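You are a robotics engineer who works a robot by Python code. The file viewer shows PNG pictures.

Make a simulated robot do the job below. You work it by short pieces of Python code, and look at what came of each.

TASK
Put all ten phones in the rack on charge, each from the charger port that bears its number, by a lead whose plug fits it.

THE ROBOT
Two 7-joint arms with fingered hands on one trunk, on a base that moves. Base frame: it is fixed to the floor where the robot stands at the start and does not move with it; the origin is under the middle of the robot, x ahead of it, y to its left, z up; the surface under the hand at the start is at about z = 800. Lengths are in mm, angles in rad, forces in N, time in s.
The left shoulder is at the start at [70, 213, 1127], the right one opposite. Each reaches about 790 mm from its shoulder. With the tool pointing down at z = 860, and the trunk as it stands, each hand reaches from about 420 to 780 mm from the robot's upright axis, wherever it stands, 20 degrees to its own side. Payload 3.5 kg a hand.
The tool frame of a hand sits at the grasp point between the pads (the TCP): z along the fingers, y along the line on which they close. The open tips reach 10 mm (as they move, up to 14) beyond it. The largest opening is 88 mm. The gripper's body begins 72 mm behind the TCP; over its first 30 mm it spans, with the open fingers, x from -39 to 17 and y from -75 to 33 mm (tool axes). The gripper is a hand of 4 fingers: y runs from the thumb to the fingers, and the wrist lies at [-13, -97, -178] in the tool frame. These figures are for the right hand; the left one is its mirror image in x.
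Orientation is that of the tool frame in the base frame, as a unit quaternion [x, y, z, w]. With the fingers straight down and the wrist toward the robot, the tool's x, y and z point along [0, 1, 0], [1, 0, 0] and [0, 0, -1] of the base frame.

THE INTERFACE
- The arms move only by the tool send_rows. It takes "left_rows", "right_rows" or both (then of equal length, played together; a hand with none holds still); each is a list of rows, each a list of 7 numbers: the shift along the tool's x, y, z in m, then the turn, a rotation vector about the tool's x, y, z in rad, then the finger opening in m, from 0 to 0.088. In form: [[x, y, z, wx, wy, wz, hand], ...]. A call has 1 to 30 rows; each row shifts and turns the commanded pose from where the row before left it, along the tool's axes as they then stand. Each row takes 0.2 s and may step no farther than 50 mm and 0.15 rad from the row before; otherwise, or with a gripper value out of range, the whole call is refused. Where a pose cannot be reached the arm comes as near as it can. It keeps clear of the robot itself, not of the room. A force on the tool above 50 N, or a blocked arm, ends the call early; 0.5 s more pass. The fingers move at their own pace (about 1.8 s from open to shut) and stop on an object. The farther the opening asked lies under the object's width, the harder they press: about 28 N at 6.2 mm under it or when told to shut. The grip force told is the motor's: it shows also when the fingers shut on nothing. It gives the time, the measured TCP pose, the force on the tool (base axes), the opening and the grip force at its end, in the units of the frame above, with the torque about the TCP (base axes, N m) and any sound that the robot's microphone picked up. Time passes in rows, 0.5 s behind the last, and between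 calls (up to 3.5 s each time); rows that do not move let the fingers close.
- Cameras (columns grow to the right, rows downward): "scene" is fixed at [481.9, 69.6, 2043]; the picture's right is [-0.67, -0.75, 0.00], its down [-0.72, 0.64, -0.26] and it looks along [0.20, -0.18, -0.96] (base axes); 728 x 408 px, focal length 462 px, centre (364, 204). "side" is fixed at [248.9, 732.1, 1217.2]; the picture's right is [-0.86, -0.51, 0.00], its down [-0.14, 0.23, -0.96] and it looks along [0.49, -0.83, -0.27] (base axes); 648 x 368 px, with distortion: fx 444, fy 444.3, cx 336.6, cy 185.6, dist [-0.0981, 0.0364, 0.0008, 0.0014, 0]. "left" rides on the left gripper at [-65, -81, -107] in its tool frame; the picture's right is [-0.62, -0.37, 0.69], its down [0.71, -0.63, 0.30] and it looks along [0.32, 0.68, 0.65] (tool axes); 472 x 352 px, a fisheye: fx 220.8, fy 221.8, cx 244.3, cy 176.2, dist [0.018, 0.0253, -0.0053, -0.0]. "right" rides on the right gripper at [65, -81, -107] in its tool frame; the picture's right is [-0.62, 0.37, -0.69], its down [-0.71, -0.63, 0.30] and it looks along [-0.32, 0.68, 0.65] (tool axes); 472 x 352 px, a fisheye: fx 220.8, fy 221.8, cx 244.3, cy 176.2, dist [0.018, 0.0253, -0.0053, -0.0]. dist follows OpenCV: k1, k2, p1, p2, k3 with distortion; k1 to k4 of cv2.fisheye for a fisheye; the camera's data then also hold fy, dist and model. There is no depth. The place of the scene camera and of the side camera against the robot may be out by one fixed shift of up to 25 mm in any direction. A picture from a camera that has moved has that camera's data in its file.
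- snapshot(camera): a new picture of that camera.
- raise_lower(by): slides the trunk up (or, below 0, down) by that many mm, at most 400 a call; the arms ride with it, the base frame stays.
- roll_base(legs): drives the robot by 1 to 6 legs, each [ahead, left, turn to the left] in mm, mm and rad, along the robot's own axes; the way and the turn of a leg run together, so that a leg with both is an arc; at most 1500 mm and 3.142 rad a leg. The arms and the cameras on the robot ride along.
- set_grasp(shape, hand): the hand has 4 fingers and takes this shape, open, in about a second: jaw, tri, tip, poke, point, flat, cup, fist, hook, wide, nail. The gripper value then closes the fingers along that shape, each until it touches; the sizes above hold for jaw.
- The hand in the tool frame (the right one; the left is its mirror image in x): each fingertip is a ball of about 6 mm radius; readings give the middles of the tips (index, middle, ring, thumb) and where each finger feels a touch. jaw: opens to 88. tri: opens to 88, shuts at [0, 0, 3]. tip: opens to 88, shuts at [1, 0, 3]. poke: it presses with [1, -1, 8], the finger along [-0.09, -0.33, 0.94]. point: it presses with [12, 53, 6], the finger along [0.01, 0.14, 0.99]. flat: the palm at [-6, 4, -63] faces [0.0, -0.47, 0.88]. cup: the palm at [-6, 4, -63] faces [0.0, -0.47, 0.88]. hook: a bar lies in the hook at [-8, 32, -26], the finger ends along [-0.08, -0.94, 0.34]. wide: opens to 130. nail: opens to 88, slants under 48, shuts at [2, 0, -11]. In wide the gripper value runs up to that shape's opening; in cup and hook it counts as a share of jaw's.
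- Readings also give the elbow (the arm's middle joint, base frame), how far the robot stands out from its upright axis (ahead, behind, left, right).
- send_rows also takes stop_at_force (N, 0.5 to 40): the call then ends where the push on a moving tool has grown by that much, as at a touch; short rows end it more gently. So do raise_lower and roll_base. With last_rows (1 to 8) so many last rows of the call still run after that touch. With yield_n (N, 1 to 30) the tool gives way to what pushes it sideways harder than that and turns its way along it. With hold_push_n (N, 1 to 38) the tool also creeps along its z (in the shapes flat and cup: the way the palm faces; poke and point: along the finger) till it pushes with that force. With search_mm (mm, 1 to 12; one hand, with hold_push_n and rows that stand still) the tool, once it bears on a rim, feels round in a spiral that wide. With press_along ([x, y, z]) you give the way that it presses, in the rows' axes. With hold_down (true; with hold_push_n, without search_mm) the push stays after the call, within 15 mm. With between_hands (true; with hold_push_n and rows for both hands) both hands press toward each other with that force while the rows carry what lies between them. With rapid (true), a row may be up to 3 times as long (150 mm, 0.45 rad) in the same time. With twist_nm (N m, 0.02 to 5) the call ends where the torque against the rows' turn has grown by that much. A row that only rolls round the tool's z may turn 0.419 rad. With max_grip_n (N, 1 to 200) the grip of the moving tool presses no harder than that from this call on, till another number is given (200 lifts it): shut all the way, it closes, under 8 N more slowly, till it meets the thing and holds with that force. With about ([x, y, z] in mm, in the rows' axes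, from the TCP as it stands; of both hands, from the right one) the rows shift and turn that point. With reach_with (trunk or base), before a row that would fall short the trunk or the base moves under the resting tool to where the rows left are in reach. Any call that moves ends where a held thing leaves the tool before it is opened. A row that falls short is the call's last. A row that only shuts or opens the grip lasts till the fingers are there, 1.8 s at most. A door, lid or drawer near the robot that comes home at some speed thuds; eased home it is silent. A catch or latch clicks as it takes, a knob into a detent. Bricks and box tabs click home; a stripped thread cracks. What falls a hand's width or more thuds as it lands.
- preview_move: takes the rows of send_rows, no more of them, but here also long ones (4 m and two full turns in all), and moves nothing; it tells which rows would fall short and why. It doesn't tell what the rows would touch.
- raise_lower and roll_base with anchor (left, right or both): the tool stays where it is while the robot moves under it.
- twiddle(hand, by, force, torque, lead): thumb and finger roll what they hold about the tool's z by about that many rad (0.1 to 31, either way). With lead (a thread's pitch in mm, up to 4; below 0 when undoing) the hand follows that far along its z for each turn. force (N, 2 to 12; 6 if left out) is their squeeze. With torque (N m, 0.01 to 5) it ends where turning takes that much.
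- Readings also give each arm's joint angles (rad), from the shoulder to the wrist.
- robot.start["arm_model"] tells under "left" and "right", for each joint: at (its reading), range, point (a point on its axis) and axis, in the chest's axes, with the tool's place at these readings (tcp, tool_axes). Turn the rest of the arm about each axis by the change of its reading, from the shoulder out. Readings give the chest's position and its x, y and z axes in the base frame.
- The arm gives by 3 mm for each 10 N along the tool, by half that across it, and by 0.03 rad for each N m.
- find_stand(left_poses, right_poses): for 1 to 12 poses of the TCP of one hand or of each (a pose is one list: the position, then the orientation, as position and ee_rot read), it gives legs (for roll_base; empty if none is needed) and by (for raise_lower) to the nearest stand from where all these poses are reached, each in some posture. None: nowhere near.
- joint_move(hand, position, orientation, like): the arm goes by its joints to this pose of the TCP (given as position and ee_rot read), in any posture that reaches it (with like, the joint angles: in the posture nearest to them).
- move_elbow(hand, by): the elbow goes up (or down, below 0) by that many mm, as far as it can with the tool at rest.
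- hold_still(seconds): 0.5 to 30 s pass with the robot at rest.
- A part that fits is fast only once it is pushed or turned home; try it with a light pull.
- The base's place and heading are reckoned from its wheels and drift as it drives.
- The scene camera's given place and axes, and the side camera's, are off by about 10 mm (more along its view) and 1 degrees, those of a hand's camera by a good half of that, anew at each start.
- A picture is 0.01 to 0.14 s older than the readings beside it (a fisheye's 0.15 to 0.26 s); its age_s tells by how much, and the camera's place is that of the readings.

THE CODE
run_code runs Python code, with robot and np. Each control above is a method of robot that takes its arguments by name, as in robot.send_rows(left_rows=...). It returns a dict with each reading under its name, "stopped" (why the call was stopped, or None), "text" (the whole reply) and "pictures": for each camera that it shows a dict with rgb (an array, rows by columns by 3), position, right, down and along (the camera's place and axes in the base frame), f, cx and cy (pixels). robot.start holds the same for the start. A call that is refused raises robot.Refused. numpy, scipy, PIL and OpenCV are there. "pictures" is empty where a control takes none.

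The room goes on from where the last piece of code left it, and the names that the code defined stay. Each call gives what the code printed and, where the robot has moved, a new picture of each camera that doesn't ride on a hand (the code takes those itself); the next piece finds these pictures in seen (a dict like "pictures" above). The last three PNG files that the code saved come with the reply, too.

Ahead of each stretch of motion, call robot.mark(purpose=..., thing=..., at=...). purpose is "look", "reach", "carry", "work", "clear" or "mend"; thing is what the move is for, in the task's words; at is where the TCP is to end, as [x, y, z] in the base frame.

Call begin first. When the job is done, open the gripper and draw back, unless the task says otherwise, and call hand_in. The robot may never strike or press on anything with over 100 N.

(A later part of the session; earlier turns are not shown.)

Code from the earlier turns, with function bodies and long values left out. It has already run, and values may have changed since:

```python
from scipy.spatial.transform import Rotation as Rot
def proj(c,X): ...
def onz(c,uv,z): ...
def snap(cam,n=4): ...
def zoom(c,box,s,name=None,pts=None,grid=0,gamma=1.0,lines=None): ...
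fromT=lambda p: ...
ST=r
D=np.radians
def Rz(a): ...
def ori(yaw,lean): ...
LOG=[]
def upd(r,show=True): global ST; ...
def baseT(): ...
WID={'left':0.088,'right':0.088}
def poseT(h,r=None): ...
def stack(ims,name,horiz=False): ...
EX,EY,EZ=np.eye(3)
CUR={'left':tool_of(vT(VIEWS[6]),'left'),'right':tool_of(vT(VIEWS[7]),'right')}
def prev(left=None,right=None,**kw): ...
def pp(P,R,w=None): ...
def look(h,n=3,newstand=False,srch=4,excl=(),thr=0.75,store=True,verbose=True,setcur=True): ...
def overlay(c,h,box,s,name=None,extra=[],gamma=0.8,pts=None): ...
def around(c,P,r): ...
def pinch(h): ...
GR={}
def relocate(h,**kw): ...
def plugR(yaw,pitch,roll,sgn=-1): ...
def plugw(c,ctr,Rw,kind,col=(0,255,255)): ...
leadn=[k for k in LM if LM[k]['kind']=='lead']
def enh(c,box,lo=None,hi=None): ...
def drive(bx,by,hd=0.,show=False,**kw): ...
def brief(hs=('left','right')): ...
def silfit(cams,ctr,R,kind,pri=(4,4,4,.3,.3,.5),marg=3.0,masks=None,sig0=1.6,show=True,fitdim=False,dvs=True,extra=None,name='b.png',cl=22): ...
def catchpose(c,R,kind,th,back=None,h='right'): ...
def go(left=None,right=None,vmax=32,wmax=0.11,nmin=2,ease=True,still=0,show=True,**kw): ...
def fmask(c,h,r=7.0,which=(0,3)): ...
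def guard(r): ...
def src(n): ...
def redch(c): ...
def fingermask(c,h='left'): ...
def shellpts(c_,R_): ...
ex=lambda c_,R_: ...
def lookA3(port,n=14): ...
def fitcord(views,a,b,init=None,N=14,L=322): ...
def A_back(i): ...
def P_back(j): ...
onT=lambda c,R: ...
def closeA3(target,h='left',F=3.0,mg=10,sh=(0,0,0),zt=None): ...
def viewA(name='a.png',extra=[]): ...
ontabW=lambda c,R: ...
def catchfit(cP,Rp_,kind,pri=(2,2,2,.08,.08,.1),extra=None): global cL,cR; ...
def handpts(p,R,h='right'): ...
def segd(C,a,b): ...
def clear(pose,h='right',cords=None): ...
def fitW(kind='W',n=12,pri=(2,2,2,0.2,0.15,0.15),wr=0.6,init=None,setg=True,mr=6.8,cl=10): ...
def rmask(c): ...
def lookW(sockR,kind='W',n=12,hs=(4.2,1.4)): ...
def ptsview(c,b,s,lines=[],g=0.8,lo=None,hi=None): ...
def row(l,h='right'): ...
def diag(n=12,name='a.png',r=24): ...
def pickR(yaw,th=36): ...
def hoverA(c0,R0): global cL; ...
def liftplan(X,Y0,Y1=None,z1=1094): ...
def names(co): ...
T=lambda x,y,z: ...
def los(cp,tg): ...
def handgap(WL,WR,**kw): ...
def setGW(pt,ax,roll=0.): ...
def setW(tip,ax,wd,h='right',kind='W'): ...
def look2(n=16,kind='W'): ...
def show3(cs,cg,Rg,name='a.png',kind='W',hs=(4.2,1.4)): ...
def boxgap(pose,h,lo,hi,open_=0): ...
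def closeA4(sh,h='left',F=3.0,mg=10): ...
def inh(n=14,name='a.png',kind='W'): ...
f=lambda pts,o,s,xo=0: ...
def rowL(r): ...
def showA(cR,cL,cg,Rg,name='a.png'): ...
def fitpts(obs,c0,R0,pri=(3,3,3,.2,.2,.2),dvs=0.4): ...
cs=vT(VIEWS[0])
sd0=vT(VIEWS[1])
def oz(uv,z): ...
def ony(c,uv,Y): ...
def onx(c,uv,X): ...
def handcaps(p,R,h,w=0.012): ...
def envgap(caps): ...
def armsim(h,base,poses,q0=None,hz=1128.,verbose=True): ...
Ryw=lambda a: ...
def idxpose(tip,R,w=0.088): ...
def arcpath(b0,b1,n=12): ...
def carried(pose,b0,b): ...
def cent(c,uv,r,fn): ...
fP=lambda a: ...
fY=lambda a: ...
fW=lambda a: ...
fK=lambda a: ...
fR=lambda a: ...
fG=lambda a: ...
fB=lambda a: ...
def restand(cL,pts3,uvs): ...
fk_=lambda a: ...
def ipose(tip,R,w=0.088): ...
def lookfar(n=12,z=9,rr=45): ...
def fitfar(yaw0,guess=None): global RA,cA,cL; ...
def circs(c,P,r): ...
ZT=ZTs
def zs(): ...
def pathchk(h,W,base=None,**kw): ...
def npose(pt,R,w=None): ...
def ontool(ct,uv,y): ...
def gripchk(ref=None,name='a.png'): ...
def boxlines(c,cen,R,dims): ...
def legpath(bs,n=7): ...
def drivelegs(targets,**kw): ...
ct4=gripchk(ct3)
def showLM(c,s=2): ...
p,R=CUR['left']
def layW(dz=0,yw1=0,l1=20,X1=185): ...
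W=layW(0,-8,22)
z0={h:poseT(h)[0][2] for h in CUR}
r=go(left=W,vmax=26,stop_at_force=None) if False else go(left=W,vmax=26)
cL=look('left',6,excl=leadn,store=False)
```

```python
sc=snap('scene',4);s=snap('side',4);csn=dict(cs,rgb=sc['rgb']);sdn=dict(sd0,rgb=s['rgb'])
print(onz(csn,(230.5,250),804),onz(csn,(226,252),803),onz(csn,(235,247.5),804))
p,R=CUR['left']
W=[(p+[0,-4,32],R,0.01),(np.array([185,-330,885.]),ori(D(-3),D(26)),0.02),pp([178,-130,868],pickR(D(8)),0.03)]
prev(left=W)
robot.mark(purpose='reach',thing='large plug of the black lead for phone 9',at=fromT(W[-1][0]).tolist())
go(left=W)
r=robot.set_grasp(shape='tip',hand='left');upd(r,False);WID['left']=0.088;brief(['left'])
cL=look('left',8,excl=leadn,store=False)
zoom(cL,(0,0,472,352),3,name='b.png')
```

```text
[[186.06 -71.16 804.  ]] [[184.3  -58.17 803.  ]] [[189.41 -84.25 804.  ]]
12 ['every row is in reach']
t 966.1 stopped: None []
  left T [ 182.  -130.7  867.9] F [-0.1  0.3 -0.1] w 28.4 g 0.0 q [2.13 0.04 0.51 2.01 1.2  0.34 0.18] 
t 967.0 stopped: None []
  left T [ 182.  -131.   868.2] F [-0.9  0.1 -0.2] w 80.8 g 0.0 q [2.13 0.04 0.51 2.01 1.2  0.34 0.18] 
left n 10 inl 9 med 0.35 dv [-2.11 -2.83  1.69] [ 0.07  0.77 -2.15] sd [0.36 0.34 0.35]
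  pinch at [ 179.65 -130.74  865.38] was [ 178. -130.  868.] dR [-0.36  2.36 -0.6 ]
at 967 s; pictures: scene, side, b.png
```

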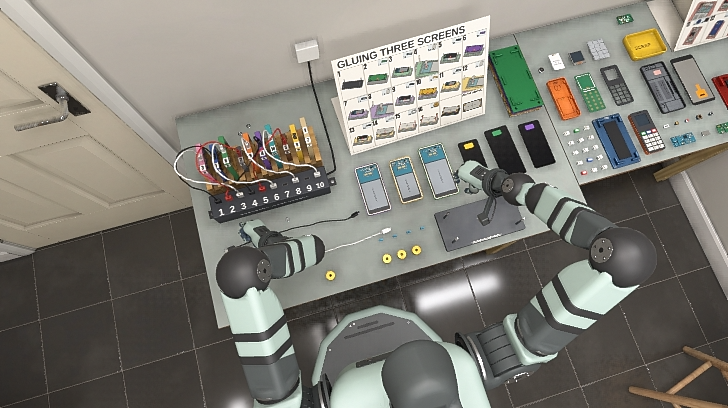

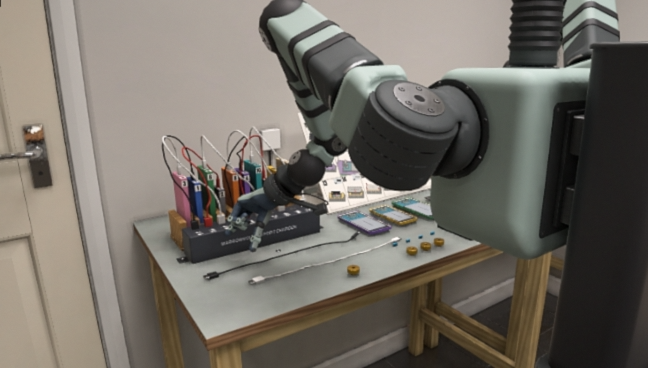

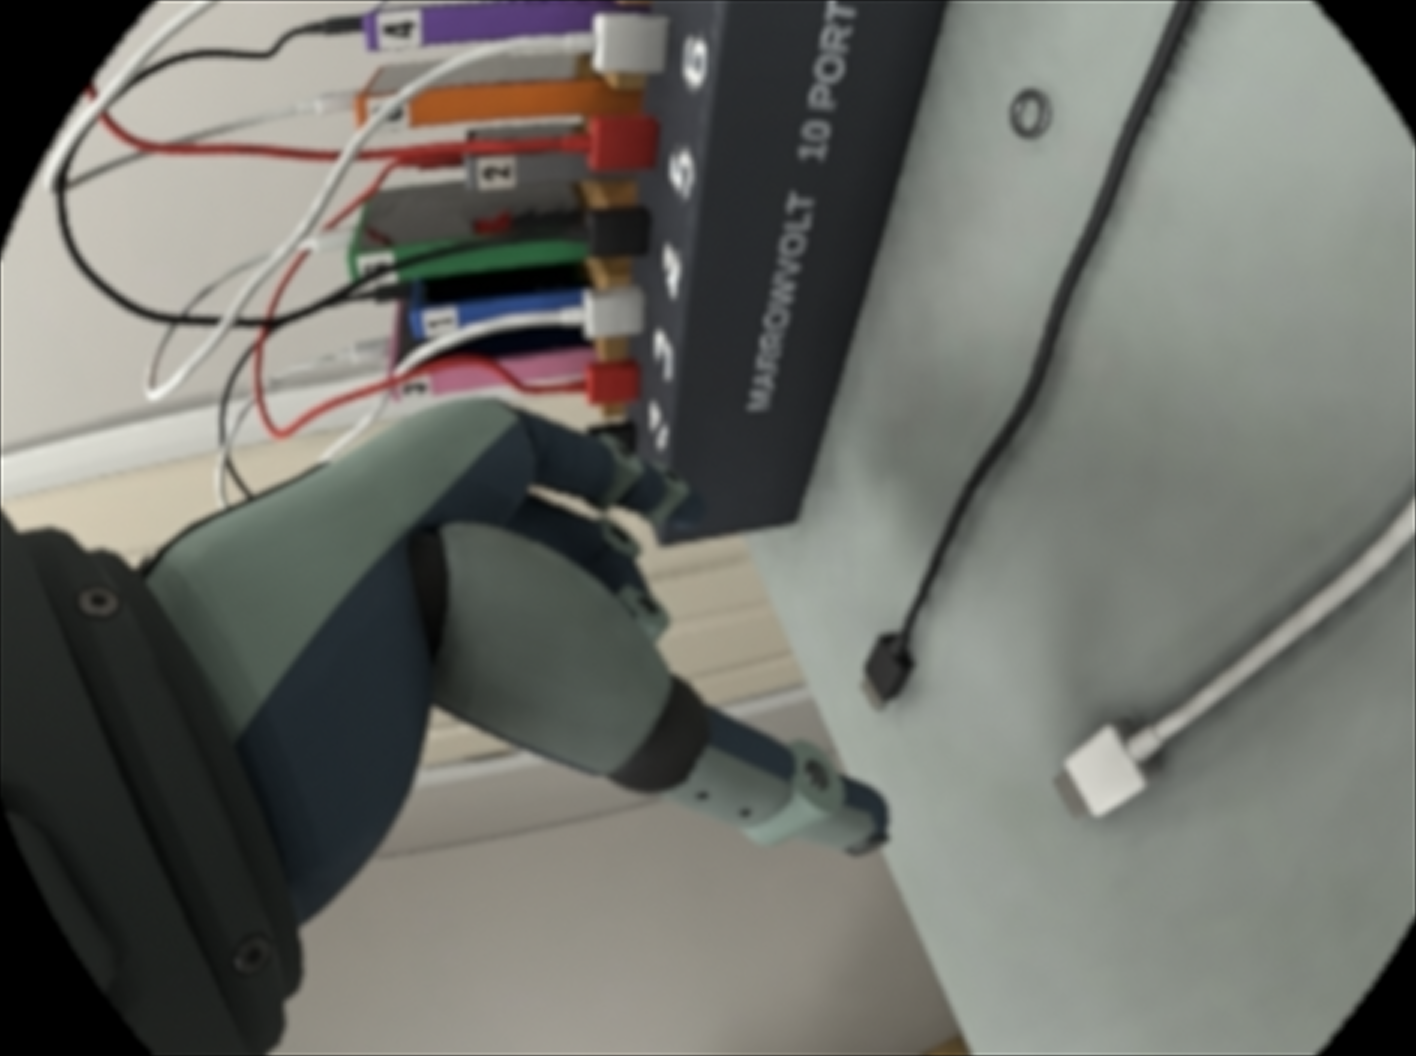

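```python
c0=onz(cL,(297,222),804.2)[0];print(c0)
cA,RA=silfit([(cL,1.0)],c0,plugR(D(10),0,0,1),'A',extra=lambda c,R:[(c[2]-ZT-3.6)/0.1],pri=(4,4,3,.3,.02,.05),cl=14,dvs=0.02)
yawA=np.arctan2(-RA[0,2],RA[1,2]);print(np.degrees(yawA))
b=around(cL,cA,30);stack([zoom(enh(cL,b),b,9,grid=10,gamma=0.6),zoom(enh(cL,b),b,9,gamma=0.6,lines=plugw(cL,cA,RA,'A'))],'a.png',True)
for Y in(-300,-330,-370):
    P_=[CUR['right'],pp([185,Y-80,888],ori(D(20),D(-10)))[:2]]
    cP=np.array([188,Y,815.]);Rp=plugR(0,D(40),0,-1);t,Rt=catchpose(cP,Rp,'K',D(68),4.5);P_.append(pp(t,Rt)[:2])
    print(Y,Rt.round(2).tolist());armsim('right',baseT(),P_)
```

```text
[187.07 -76.4  804.2 ]
ctr [188.05 -74.69 804.19] axis [-0.07  1.    0.02] width dir [ 1.    0.07 -0.02] 
 q [-0.01  1.26  1.52] [-5.99  1.37  1.03] sd [0.1  0.14 0.22] [0.68 0.58 1.01] dim [ 7.2 15.1 19.2] px [-0.  0.] cost 61.8
Traceback (most recent call last):
  File "code90", line 70, in silfit
    ims.append(stack([zoom(enh(c,b,l,h),b,sc,lines=plugw(c,c_,R_,kind)),zoom(enh(cm,b,l,h),b,sc)],None))
                                                   ~~~~~^^^^^^^^^^^^^^
  File "code35", line 23, in plugw
    def plugw(c,ctr,Rw,kind,col=(0,255,255)): return pluglines(c,None,kind,G=(ctr,Rw),col=col,tool=I3)
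                                                     ~~~~~~~~~^^^^^^^^^^^^^^^^^^^^^^^^^^^^^^^^^^^^^^^^
  File "code144", line 9, in pluglines
    if kind!='R': return _pl0(c,h,kind,G,col,tool)
                         ~~~~^^^^^^^^^^^^^^^^^^^^^
  File "code32", line 10, in pluglines
    return boxlines(c,ctr,Rw,b,col)+boxlines(c,ctr+Rw[:,2]*(b[2]+s[2])/2,Rw,s,col)+[([*proj(c,[ctr-Rw[:,2]*b[2]/2,ctr-Rw[:,2]*(b[2]/2+25)])],col)]
           ~~~~~~~~^^^^^^^^^^^^^^^^
TypeError: boxlines() takes 4 positional arguments but 5 were given
at 967 s; pictures: none, as the robot has not moved
```

```python
def boxlines(c,ctr,Rw,dims,col=(0,255,255)):
    h=np.array(dims,float)/2;V=np.array([[x,y,z] for x in(-1,1) for y in(-1,1) for z in(-1,1)])*h@Rw.T+ctr
    E=[(i,j) for i in range(8) for j in range(i+1,8) if bin(i^j).count('1')==1];uv=proj(c,V);return [([tuple(uv[i]),tuple(uv[j])],col) for i,j in E]
c0=onz(cL,(297,222),804.2)[0]
cA,RA=silfit([(cL,1.0)],c0,plugR(D(10),0,0,1),'A',extra=lambda c,R:[(c[2]-ZT-3.6)/0.1],pri=(4,4,3,.3,.02,.05),cl=14,dvs=0.02)
yawA=np.arctan2(-RA[0,2],RA[1,2]);print(np.degrees(yawA))
b=around(cL,cA,30);stack([zoom(enh(cL,b),b,9,grid=10,gamma=0.6),zoom(enh(cL,b),b,9,gamma=0.6,lines=plugw(cL,cA,RA,'A'))],'a.png',True)
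for Y in(-300,-330,-370):
    P_=[CUR['right'],pp([185,Y-80,888],ori(D(20),D(-10)))[:2]]
    cP=np.array([188,Y,815.]);Rp=plugR(0,D(40),0,-1);t_,Rt=catchpose(cP,Rp,'K',D(68),4.5);P_.append(pp(t_,Rt)[:2])
    print(Y,Rt.round(2).tolist());armsim('right',baseT(),P_)
```

```text
ctr [188.05 -74.69 804.19] axis [-0.07  1.    0.02] width dir [ 1.    0.07 -0.02] 
 q [-0.01  1.26  1.52] [-5.99  1.37  1.03] sd [0.1  0.14 0.22] [0.68 0.58 1.01] dim [ 7.2 15.1 19.2] px [-0.  0.] cost 61.8
3.993697921648461
-300 [[0.0, -1.0, 0.0], [-0.31, 0.0, -0.95], [0.95, 0.0, -0.31]]
q [ 2.58  0.12 -0.62  2.11 -0.75 -0.05 -0.76] err 0.0 mg 0.39 sign 373 wall 495 zlow 1076 elbow [ -58. -654. 1362.] wrist [  72. -744. 1131.] reach 336
q [ 2.08  0.01  0.99  1.85  0.97  0.32 -0.17] err 0.0 mg 0.41 sign 324 wall 479 zlow 1021 elbow [  32. -580. 1259.] wrist [  88. -395. 1069.] reach 387
q [ 1.21 -0.39 -0.41  0.13 -0.01 -2.01 -1.81] err 397.6 mg 0.0 sign 96 wall 297 zlow 852 elbow [  17. -500. 1006.] wrist [ 270. -391.  901.] reach 591
-330 [[0.0, -1.0, 0.0], [-0.31, 0.0, -0.95], [0.95, 0.0, -0.31]]
q [ 2.58  0.12 -0.62  2.11 -0.75 -0.05 -0.76] err 0.0 mg 0.39 sign 373 wall 495 zlow 1076 elbow [ -58. -654. 1362.] wrist [  72. -744. 1131.] reach 336
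q [ 2.16  0.05  0.87  1.94  0.84  0.32 -0.16] err 0.0 mg 0.45 sign 320 wall 479 zlow 1021 elbow [  22. -593. 1279.] wrist [  88. -425. 1069.] reach 371
q [ 1.14 -0.37 -0.49  0.03 -0.01 -2.01 -1.85] err 372.2 mg 0.0 sign 95 wall 302 zlow 844 elbow [  11. -508.  990.] wrist [ 265. -392.  892.] reach 589
-370 [[0.0, -1.0, 0.0], [-0.31, 0.0, -0.95], [0.95, 0.0, -0.31]]
q [ 2.58  0.12 -0.62  2.11 -0.75 -0.05 -0.76] err 0.0 mg 0.39 sign 373 wall 495 zlow 1076 elbow [ -58. -654. 1362.] wrist [  72. -744. 1131.] reach 336
q [ 2.27  0.08  0.69  2.03  0.66  0.33 -0.17] err 0.0 mg 0.48 sign 319 wall 479 zlow 1021 elbow [   7. -605. 1302.] wrist [  88. -465. 1069.] reach 354
q [ 1.25 -0.4  -0.58  0.33 -0.   -1.9  -2.  ] err 336.3 mg 0.0 sign 73 wall 298 zlow 827 elbow [  23. -501. 1018.] wrist [ 269. -422.  876.] reach 590
at 967 s; pictures: b.png, a.png
```

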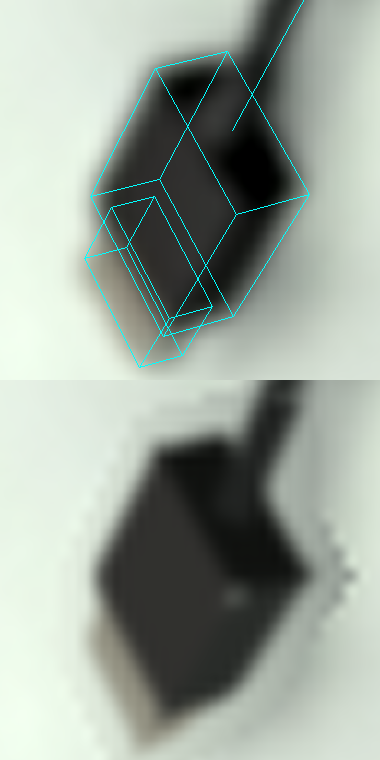

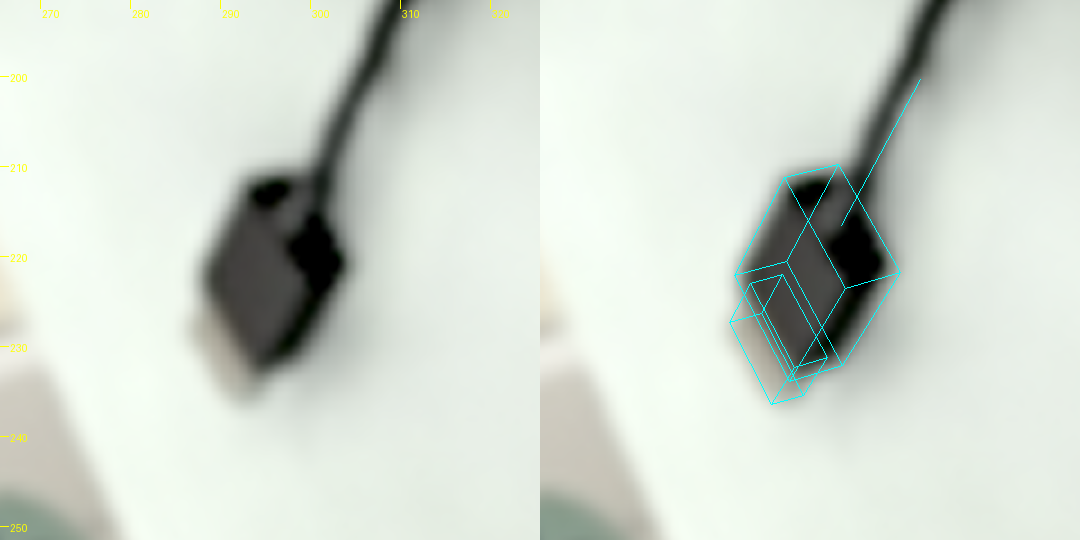

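```python
for Y in(-300,-330):
  for pit in(45,65):
    P_=[CUR['right'],pp([185,Y-80,888],ori(D(5),D(-8)))[:2]]
    cP=np.array([188,Y,815.]);Rp=plugR(0,D(pit),np.pi,-1);Rp=Rp if Rp[2,2]<0 else plugR(0,-D(pit),np.pi,-1);t_,Rt=catchpose(cP,Rp,'K',D(68),4.5);P_.append(pp(t_,Rt)[:2])
    o,q=armsim('right',baseT(),P_,verbose=False);print(Y,pit,Rp[:,2].round(2),Rt[:,2].round(2),Rt[:,1].round(2),o[:,0].max().round(1),o[:,1].round(2),q.round(2))
Rk=pickR(yawA);tgt=cA-RA[:,2]*5.2;Wh=[pp([tgt[0]-1,tgt[1]-14,842],Rk,0.03),pp([tgt[0],tgt[1],822],Rk,0.018)]
prev(left=Wh);print(tgt)
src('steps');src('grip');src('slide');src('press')
```

```text
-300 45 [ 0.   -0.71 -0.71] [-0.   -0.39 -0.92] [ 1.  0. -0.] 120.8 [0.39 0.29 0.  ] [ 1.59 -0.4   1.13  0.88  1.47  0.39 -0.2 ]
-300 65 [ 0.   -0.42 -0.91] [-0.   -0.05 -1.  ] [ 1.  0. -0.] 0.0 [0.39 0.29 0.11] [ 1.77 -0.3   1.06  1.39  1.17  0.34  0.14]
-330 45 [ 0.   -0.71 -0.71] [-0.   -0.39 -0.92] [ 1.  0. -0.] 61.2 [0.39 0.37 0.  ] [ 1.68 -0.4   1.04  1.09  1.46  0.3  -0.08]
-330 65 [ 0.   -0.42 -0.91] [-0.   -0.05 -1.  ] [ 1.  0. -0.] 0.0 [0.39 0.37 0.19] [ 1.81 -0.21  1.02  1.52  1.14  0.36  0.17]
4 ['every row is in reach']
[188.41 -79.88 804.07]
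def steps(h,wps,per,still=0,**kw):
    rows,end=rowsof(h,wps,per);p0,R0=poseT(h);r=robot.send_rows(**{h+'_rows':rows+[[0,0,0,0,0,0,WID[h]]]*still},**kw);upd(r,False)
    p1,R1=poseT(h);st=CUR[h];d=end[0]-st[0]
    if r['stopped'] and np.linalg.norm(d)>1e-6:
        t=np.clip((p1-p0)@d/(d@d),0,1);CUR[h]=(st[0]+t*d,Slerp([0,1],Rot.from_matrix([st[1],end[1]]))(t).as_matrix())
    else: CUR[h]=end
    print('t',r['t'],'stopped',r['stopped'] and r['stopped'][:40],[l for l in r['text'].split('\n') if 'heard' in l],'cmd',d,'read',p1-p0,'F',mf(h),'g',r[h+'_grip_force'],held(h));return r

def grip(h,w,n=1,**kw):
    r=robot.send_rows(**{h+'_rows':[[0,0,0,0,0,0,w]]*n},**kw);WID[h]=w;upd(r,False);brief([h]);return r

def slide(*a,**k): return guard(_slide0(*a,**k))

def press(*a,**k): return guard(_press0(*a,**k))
at 967 s; pictures: scene, side
```

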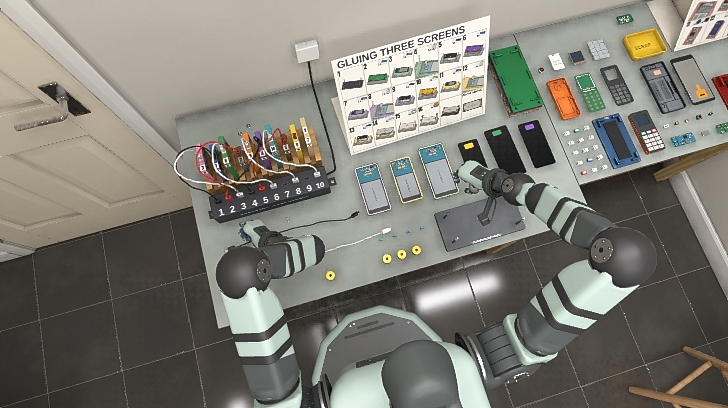

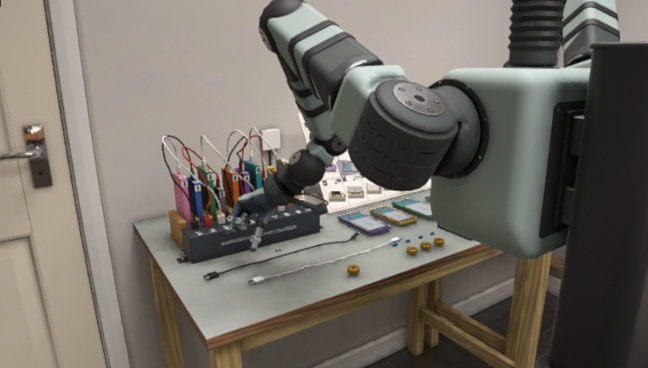

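```python
B9=np.array([-290,-338,0.])
robot.mark(purpose='reach',thing='large plug of the black lead for phone 9',at=fromT(Wh[-1][0]).tolist())
drive(B9[0],B9[1],0.)
cL=relocate('left',excl=leadn)
cA,RA=silfit([(cL,1.0)],cA,RA,'A',extra=lambda c,R:[(c[2]-ZT-3.6)/0.1],pri=(3,3,3,.15,.02,.05),cl=14,dvs=0.02,masks=[fmask(cL,'left',6.8)])
yawA=np.arctan2(-RA[0,2],RA[1,2]);print(np.degrees(yawA),pinch('left'))
```

```text
drive: stopped None baseT [-292.88 -339.55   -0.  ] []
left n 8 inl 7 med 0.29 dv [-1.61 -0.68  0.06] [0.09 0.97 4.21] sd [0.48 0.73 0.36]
baseT [-293.92 -341.98    0.  ]
  pinch at [190.21 -76.58 864.35] was [192.38 -77.46 866.1 ] dR [-1.54  1.28  3.85]
ctr [187.43 -74.77 804.17] axis [-0.13  0.99  0.02] width dir [ 0.99  0.13 -0.02] 
 q [-0.03 -0.62 -0.04] [ 3.72 -0.31 -0.13] sd [0.1  0.1  0.15] [0.64 0.55 0.96] dim [ 7.2  15.09 19.2 ] px [-0.  0.] cost 74.7
7.723707406582683 [190.21 -76.58 864.35]
at 969 s; pictures: scene, side, b.png
```

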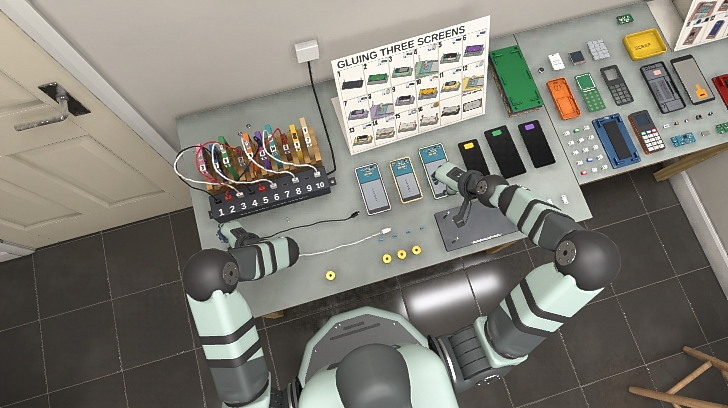

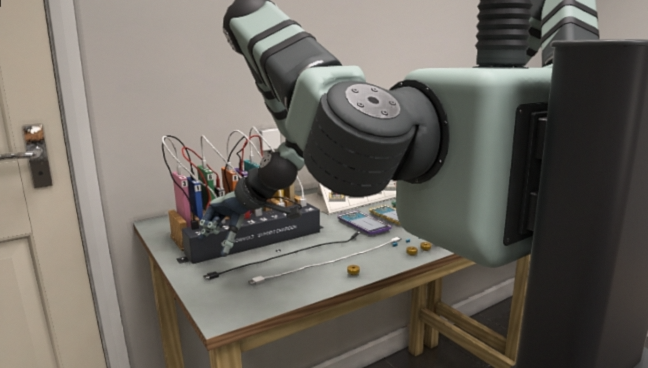

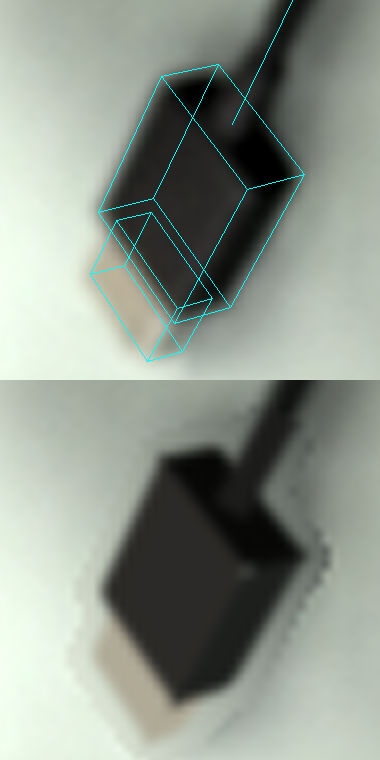

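```python
Rk=pickR(D(6.5));tgt=cA-Rz(D(6.5))@EY*5.2
go(left=[pp([tgt[0]+0.5,tgt[1]+1,846],Rk,0.03),pp([tgt[0],tgt[1],822],Rk,0.018)],nmin=8)
cA,RA=hoverA(cA,RA)
```

```text
t 970.7 stopped: None []
  left T [189.8 -82.8 826.9] F [-0.3 -0.4 -0.6] w 18.1 g 0.1 q [ 2.   -0.    0.47  1.96  1.18  0.43  0.22] 
left n 4 inl 3 med 0.34 dv [ 0.15 -0.87  0.57] [ 0.25 -0.15 -2.48] sd [0.65 0.36 0.36]
  pinch at [188.3  -82.43 822.98] was [188.02 -79.94 822.  ] dR [-0.34 -2.5  -0.75]
ctr [187.95 -74.56 804.17] axis [-0.14  0.99  0.03] width dir [ 0.99  0.14 -0.04] 
 q [0.   0.54 0.14] [0.34 0.6  1.16] sd [0.1  0.17 0.23] [0.79 0.4  0.47] dim [ 7.19 15.09 19.2 ] px [-0.  0.] cost 154.5
yaw 8.048570640233349 pinch [188.3  -82.43 822.98] [0.6, 12.1, 2.7] [-0.2, -15.6, 1.9]
at 971 s; pictures: scene, side, b.png, a.png
```

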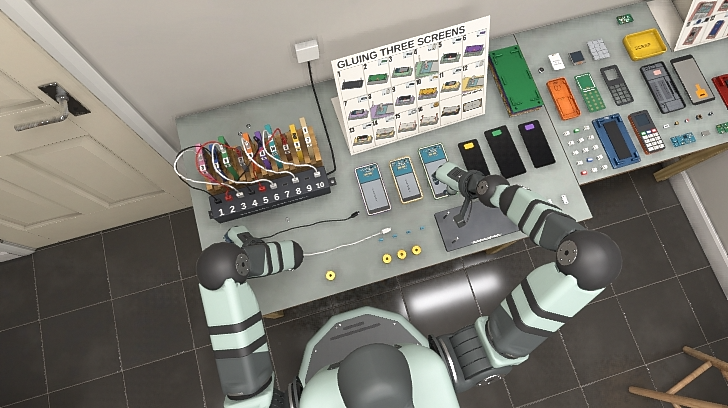

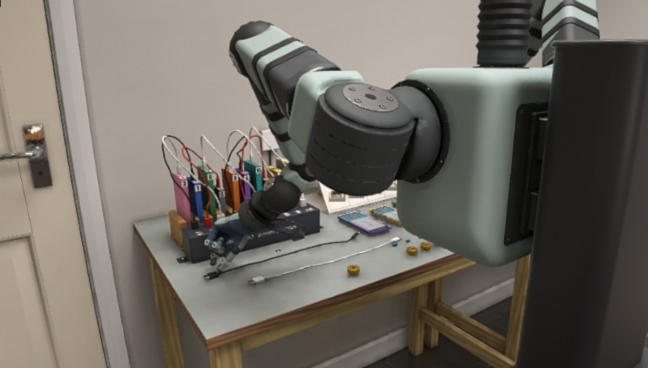

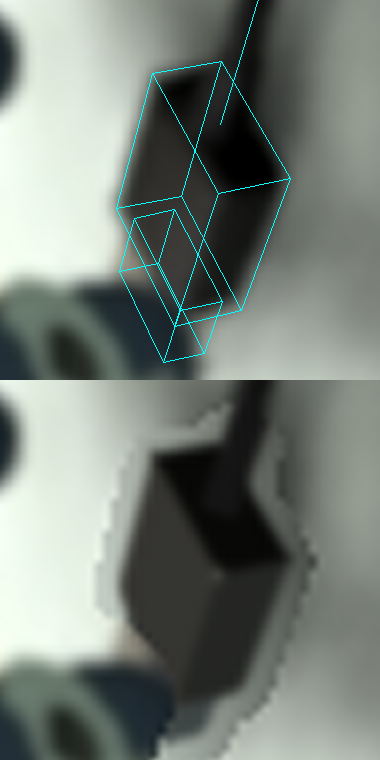

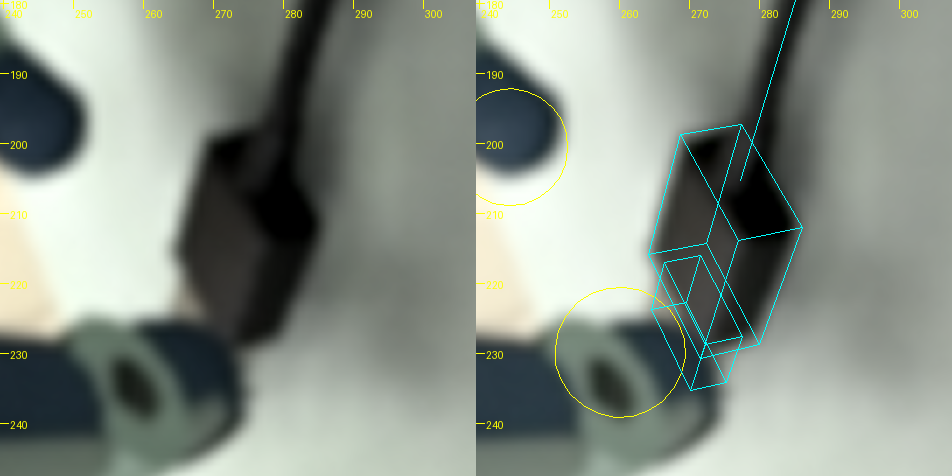

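```python
r=robot.snapshot(camera='left');print({k:r[k] for k in r if k.startswith('left') or k=='t'},r['pictures']['left'].get('age_s'))
print(r['text'][:600])
cL=look('left',12,store=False)
b=around(cL,cA,40);overlay(enh(cL,b),'left',b,9,name='a.png',extra=plugw(cL,cA,RA,'A'))
```

```text
{} 0.214
taken
left n 4 inl 3 med 0.28 dv [-0.12 -1.19  0.63] [-0.1  -0.23 -1.72] sd [0.64 0.36 0.36]
  pinch at [187.95 -82.71 823.02] was [188.3  -82.43 822.98] dR [-0.28 -0.23  0.75]
at 971 s; pictures: a.png
```

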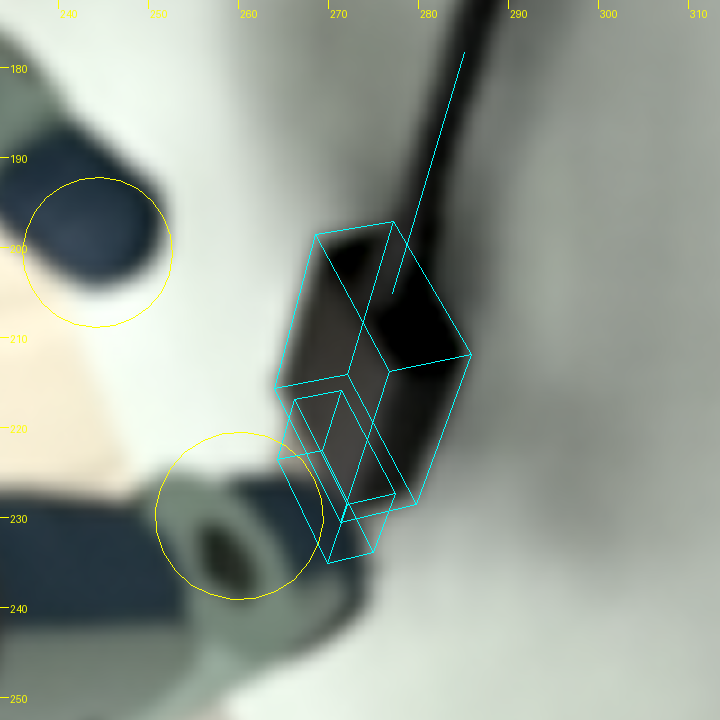

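```python
ax=Rz(D(7.5))@EY;tgt=cA-ax*5.2+Rz(D(7.5))@EX*0.4;print(tgt)
closeA3(tgt[:2],F=4.5)
GR['left']=(np.array([2.6,-0.6,7.8]),Rot.from_euler('y',D(54)).as_matrix());viewA()
print(row(LOG[-1],'left'))
```

```text
[189.02 -79.66 804.17]
t 972.0 stopped None [] cmd [  1.07   3.05 -16.12] read [  1.14   3.2  -16.9 ] F [ 0.45 -0.21  0.  ] g 0.0 left_touch: [-, -, -, [-3.1, -17.7, 9.8]]
t 973.5 stopped: None []
  left T [191.8 -80.  808.9] F [ 0.  -1.1  4. ] w 8.9 g 10.3 q [ 1.95 -0.01  0.45  1.93  1.17  0.46  0.23]  [[-1.3, 10.3, 6.2], -, -, [0.9, -8.0, 3.6]]
moved [ 0.77 -0.39 -1.1 ] [[-0.9, 12.3, 4.3], [7.3, -3.2, -41.1], [20.5, -6.0, -48.0], [0.5, -12.2, 3.6]]
  973.5 z  808.9 xy[872.7 149.3] F[ 0.  -1.1  4. ] g 10.3 w  8.9 I[-0.9, 12.3, 4.3] T[0.5, -12.2, 3.6] tc[-1.3, 10.3, 6.2][0.9, -8.0, 3.6]
at 974 s; pictures: scene, side, a.png
```

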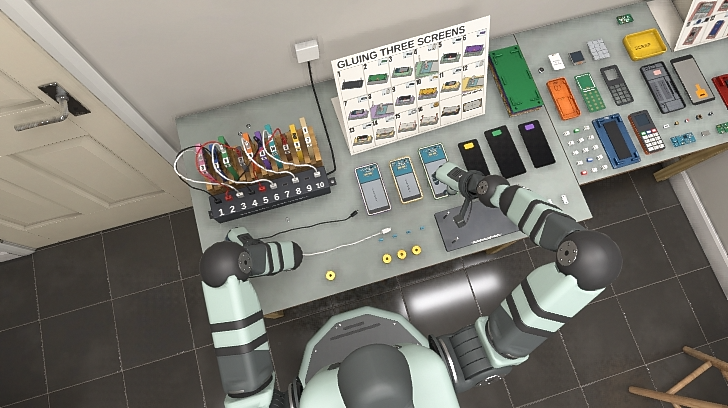

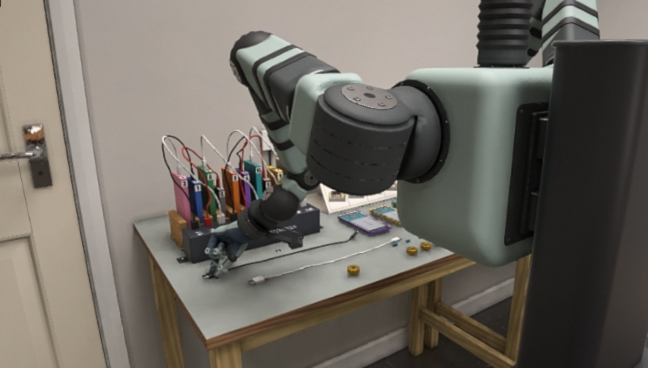

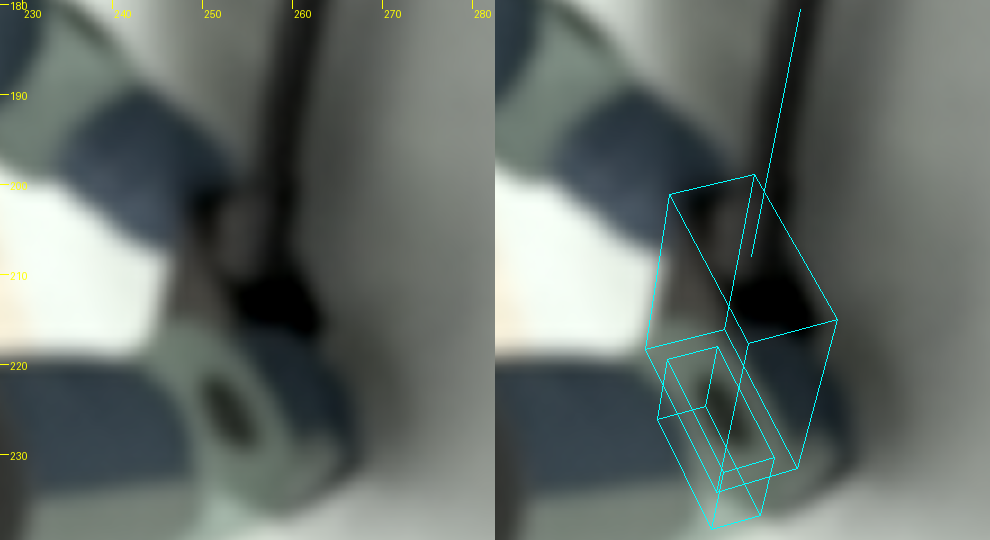

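```python
for i,l in enumerate(LOG):
    if 'left_position' in l and l['left_position'][2]<813 and l['left_grip_force']>8 and l['t']<800: print(i,row(l,'left'));print('   ->',row(LOG[i+1],'left'))
Y0=cA[1];WL=liftplan(190,Y0,Y1=Y0-118)
WR=[CUR['right'][:2]+(0.021,),pp([170,-560,930],ori(D(20),0),0.021),pp([180,-470,905],ori(D(10),D(-2)),0.021),pp([185,-410,888],ori(D(3),D(-4)),0.021)]
WR[0]=pp(pinch('right')+[3,15,-3],CUR['right'][1],0.021)
print(handgap(WL,WR));prev(left=WL,right=WR)
```

```text
5    13.6 z  809.6 xy[810.1 193.9] F[ 0.3 -0.3  1.4] g  8.3 w  9.2 I[0.1, 10.4, 4.3] T[-0.1, -12.6, 2.9] tc[-1.3, 8.1, 4.7][-0.7, -9.0, 2.7]
   ->    14.5 z  821.0 xy[810.5 192.3] F[-0.7 -0.1 -0.5] g  6.6 w 13.2 I[-1.4, 11.1, 2.7] T[0.0, -13.2, 1.9] tc[-1.1, 6.5, 3.1][-1.5, -9.0, 1.6]
138   322.4 z  809.8 xy[734.6 261.6] F[-0.   0.   0.2] g 18.0 w  4.0 I[-0.4, 6.3, 2.7] T[0.8, -7.3, 2.8] tc[-0.7, 4.8, 2.8][-0.2, -3.2, 1.4]
   ->   324.4 z  855.6 xy[733.  252.2] F[ 0.2  0.5 -1. ] g 17.8 w  4.0 I[-0.4, 6.3, 2.7] T[0.3, -6.7, 1.8] tc[-1.0, 5.1, 3.0][-0.3, -3.2, 1.6]
218   478.4 z  808.4 xy[776.3 206. ] F[-0.4 -0.2  2.8] g 15.1 w 11.3 I[-0.9, 10.1, 3.9] T[0.6, -11.9, 1.9] tc[-1.9, 8.9, 5.0][1.2, -9.4, 1.8]
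   ->   479.6 z  828.5 xy[775.  202.9] F[-0.2 -0.5  0.4] g  7.0 w  8.4 I[-2.1, 11.4, 4.2] T[-1.9, -13.9, 3.5] tc[-1.4, 7.0, 4.2][-1.7, -9.5, 3.5]
253   552.1 z  812.2 xy[ 433.7 -556.2] F[0.4 0.5 3. ] g 15.2 w 11.7 I[-5.8, 10.1, 3.4] T[3.4, -10.5, 2.2] tc[-5.7, 8.7, 4.7][0.6, -6.7, 2.1]
   ->   553.6 z  821.0 xy[ 434.2 -554.8] F[-0.2  0.4 -0.7] g  3.5 w 10.8 I[0.0, 11.8, 2.4] T[-1.0, -11.6, 3.4] tc[-1.4, 9.1, 3.6][-1.2, -7.9, 2.4]
300   647.8 z  811.2 xy[853.5 195.4] F[-0.2 -0.2  2.7] g 10.5 w 10.1 I[0.0, 10.7, 3.0] T[1.0, -12.2, 2.0] tc[-0.4, 9.5, 5.7][0.7, -9.2, 2.6]
   ->   651.4 z 1098.4 xy[809.8 115. ] F[-0.1 -0.1 -0.1] g  7.0 w  9.1 I[-1.2, 10.9, 3.9] T[1.0, -12.2, 2.0] tc[-1.1, 8.1, 4.4][-0.5, -8.3, 3.0]
336   718.8 z  809.7 xy[881.3 180.2] F[-0.5 -1.   2.9] g 10.4 w 12.6 I[-1.1, 10.0, 2.7] T[1.0, -13.6, 1.7] tc[-0.6, 6.6, 4.2][1.4, -10.0, 2.8]
   ->   722.0 z 1097.9 xy[831.   99.4] F[-0.1  0.1 -0.3] g  6.8 w 12.2 I[-0.4, 10.7, 3.4] T[0.2, -13.7, 1.6] tc[-1.3, 6.3, 3.5][-1.5, -10.1, 2.0]
376   798.6 z  810.9 xy[888.  169.6] F[ 0.1 -1.3  3.3] g  9.6 w 10.8 I[-0.6, 8.7, 3.0] T[1.5, -14.2, 1.5] tc[-2.3, 8.3, 4.3][-0.3, -10.0, 1.9]
   ->   801.7 z 1097.5 xy[832.   98.1] F[-0.5  0.  -0.1] g  6.8 w 10.6 I[-0.6, 8.7, 3.0] T[0.6, -13.7, 3.9] tc[0.0, 6.0, 2.7][1.2, -10.4, 3.2]
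[391, 379, 358, 328, 294, 261, 227, 194, 166, 151, 145, 145, 140]
12 ['every row is in reach']
at 974 s; pictures: scene, side
```

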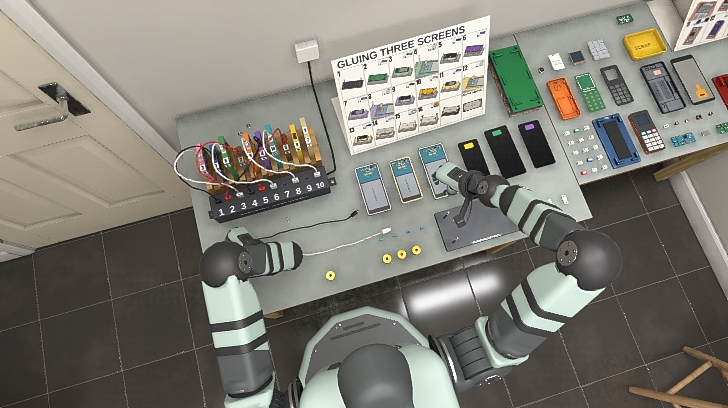

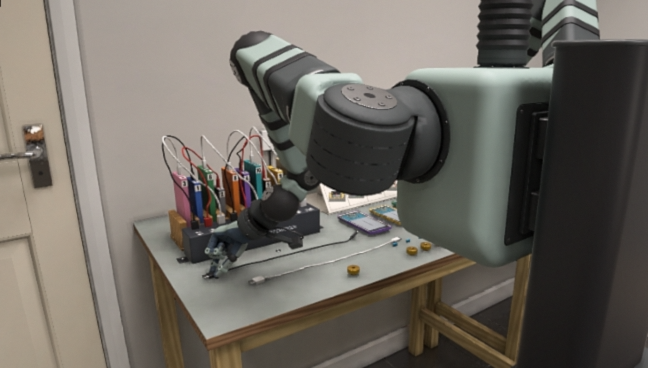

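```python
robot.mark(purpose='carry',thing='black lead for phone 9',at=fromT(WL[-1][0]).tolist())
guard(go(left=WL,right=WR,max_grip_n=15,vmax=26))
print(row(LOG[-1],'left'))
cR=look('right',12,excl=leadn,store=False);cL=look('left',12,excl=leadn,store=False)
viewA()
stack([zoom(cR,(0,0,472,352),2,grid=50),zoom(cL,(0,0,472,352),2,grid=50)],'b.png',True)
```

```text
t 978.4 stopped: None []
  left T [ 192.1 -190.  1097.8] F [ 0.1  0.9 -0.1] w 8.0 g 7.1 q [ 2.74  0.36  0.84  2.    1.01 -0.23 -0.15]  [[-0.6, 8.6, 3.2], -, -, [0.5, -7.9, 3.3]]
  right T [ 186.3 -411.8  892.6] F [ 0.3 -0.6 -0.4] w 21.5 g 0.0 q [ 2.46 -0.2   0.45  2.11  0.43  0.25  0.35] 
  978.4 z 1097.8 xy[821.7  51.9] F[ 0.1  0.9 -0.1] g  7.1 w  8.0 I[-0.2, 11.0, 3.5] T[0.5, -12.2, 3.6] tc[-0.6, 8.6, 3.2][0.5, -7.9, 3.3]
right n 11 inl 11 med 0.13 dv [-1.06 -1.64 -1.88] [-0.33 -0.86 -4.72] sd [0.37 0.4  0.35]
  pinch at [ 185.84 -412.45  887.61] was [ 185. -410.  888.] dR [ 0.42  1.02 -2.4 ]
left n 20 inl 20 med 0.26 dv [ 0.95 -2.62  0.43] [-0.14  0.5  -1.28] sd [0.54 0.58 0.48]
  pinch at [ 190.68 -191.39 1092.82] was [ 190.   -192.56 1094.  ] dR [ 4.3   0.91 -5.08]
at 979 s; pictures: scene, side, a.png, b.png
```

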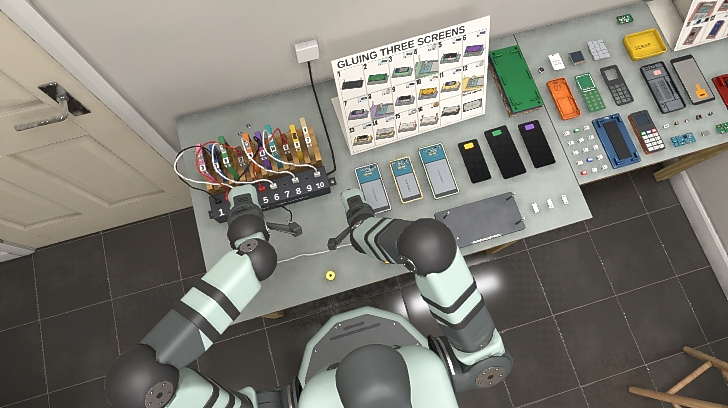

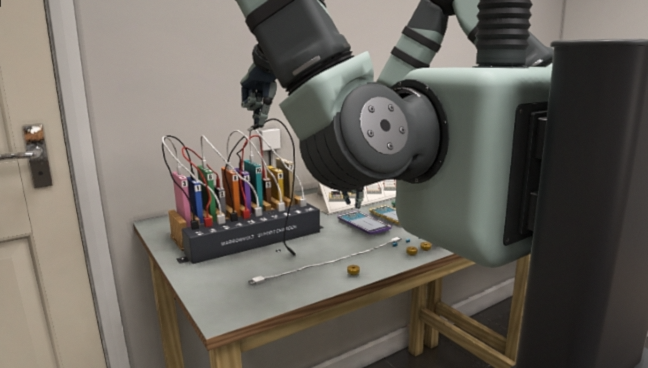

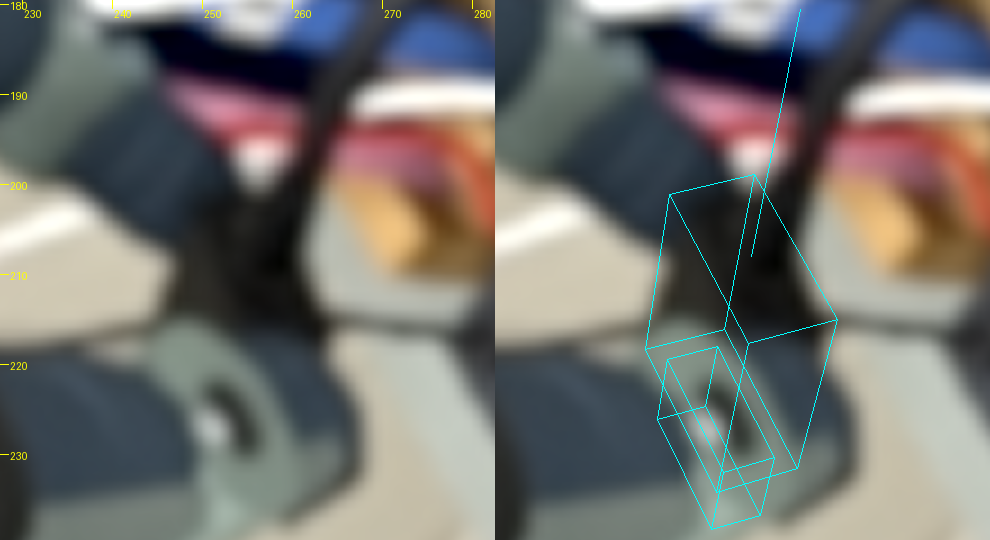

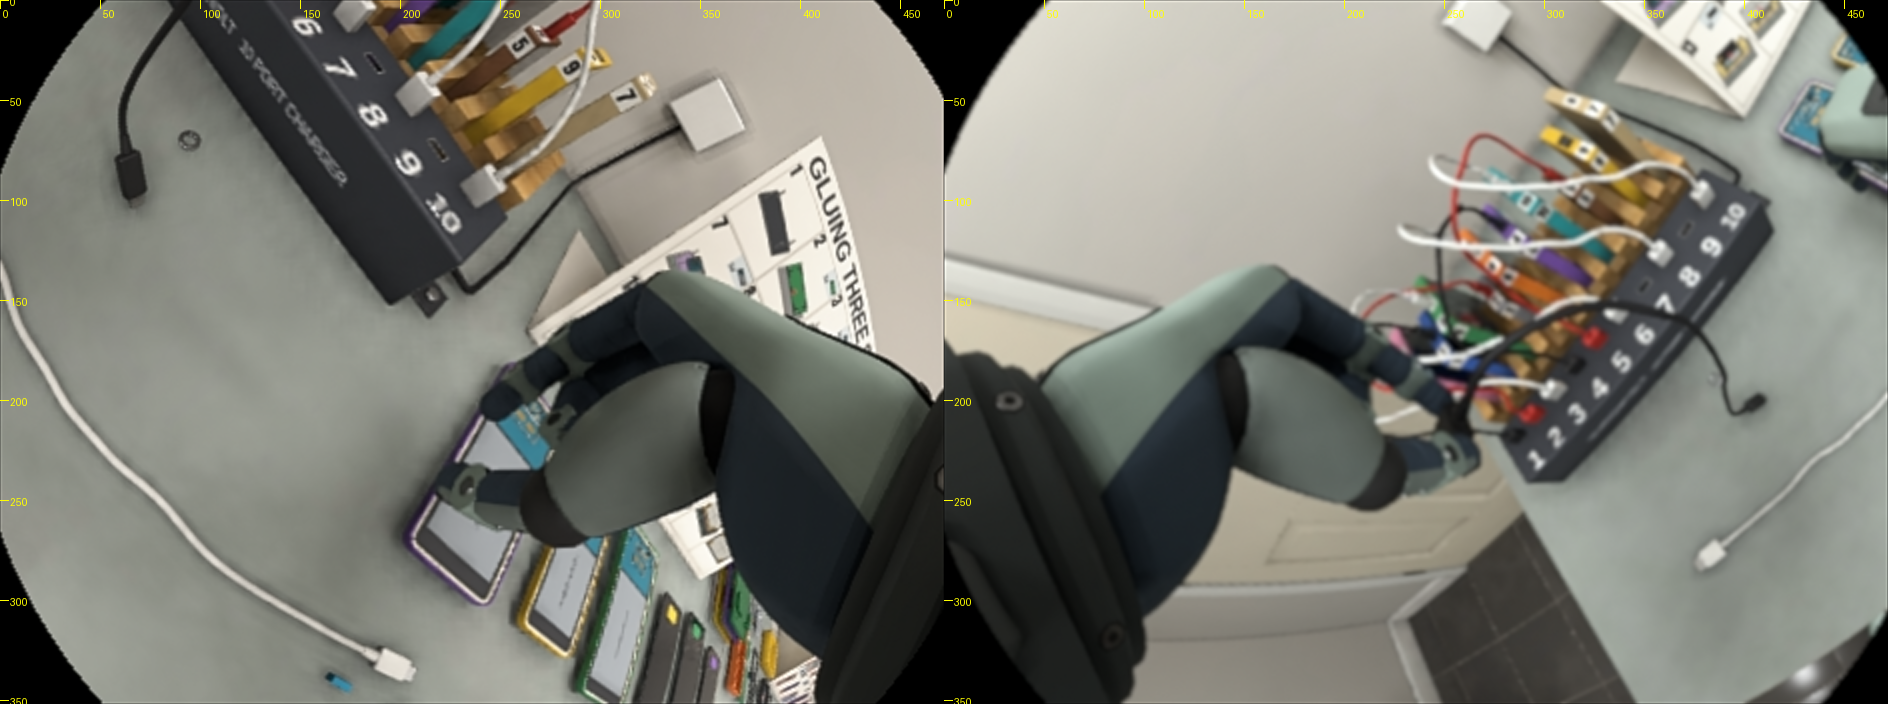

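```python
s=snap('side',6);sdn=dict(sd0,rgb=s['rgb'])
b1=(45,55,90,112);b2=(385,185,420,215);b3=(275,232,305,262)
stack([zoom(enh(cR,b1),b1,11,grid=10,gamma=0.7),zoom(enh(cL,b2),b2,16,grid=5,gamma=0.7),zoom(enh(sdn,b3),b3,16,grid=5,gamma=0.7)],'a.png',True)
```

```text
at 979 s; pictures: a.png
```

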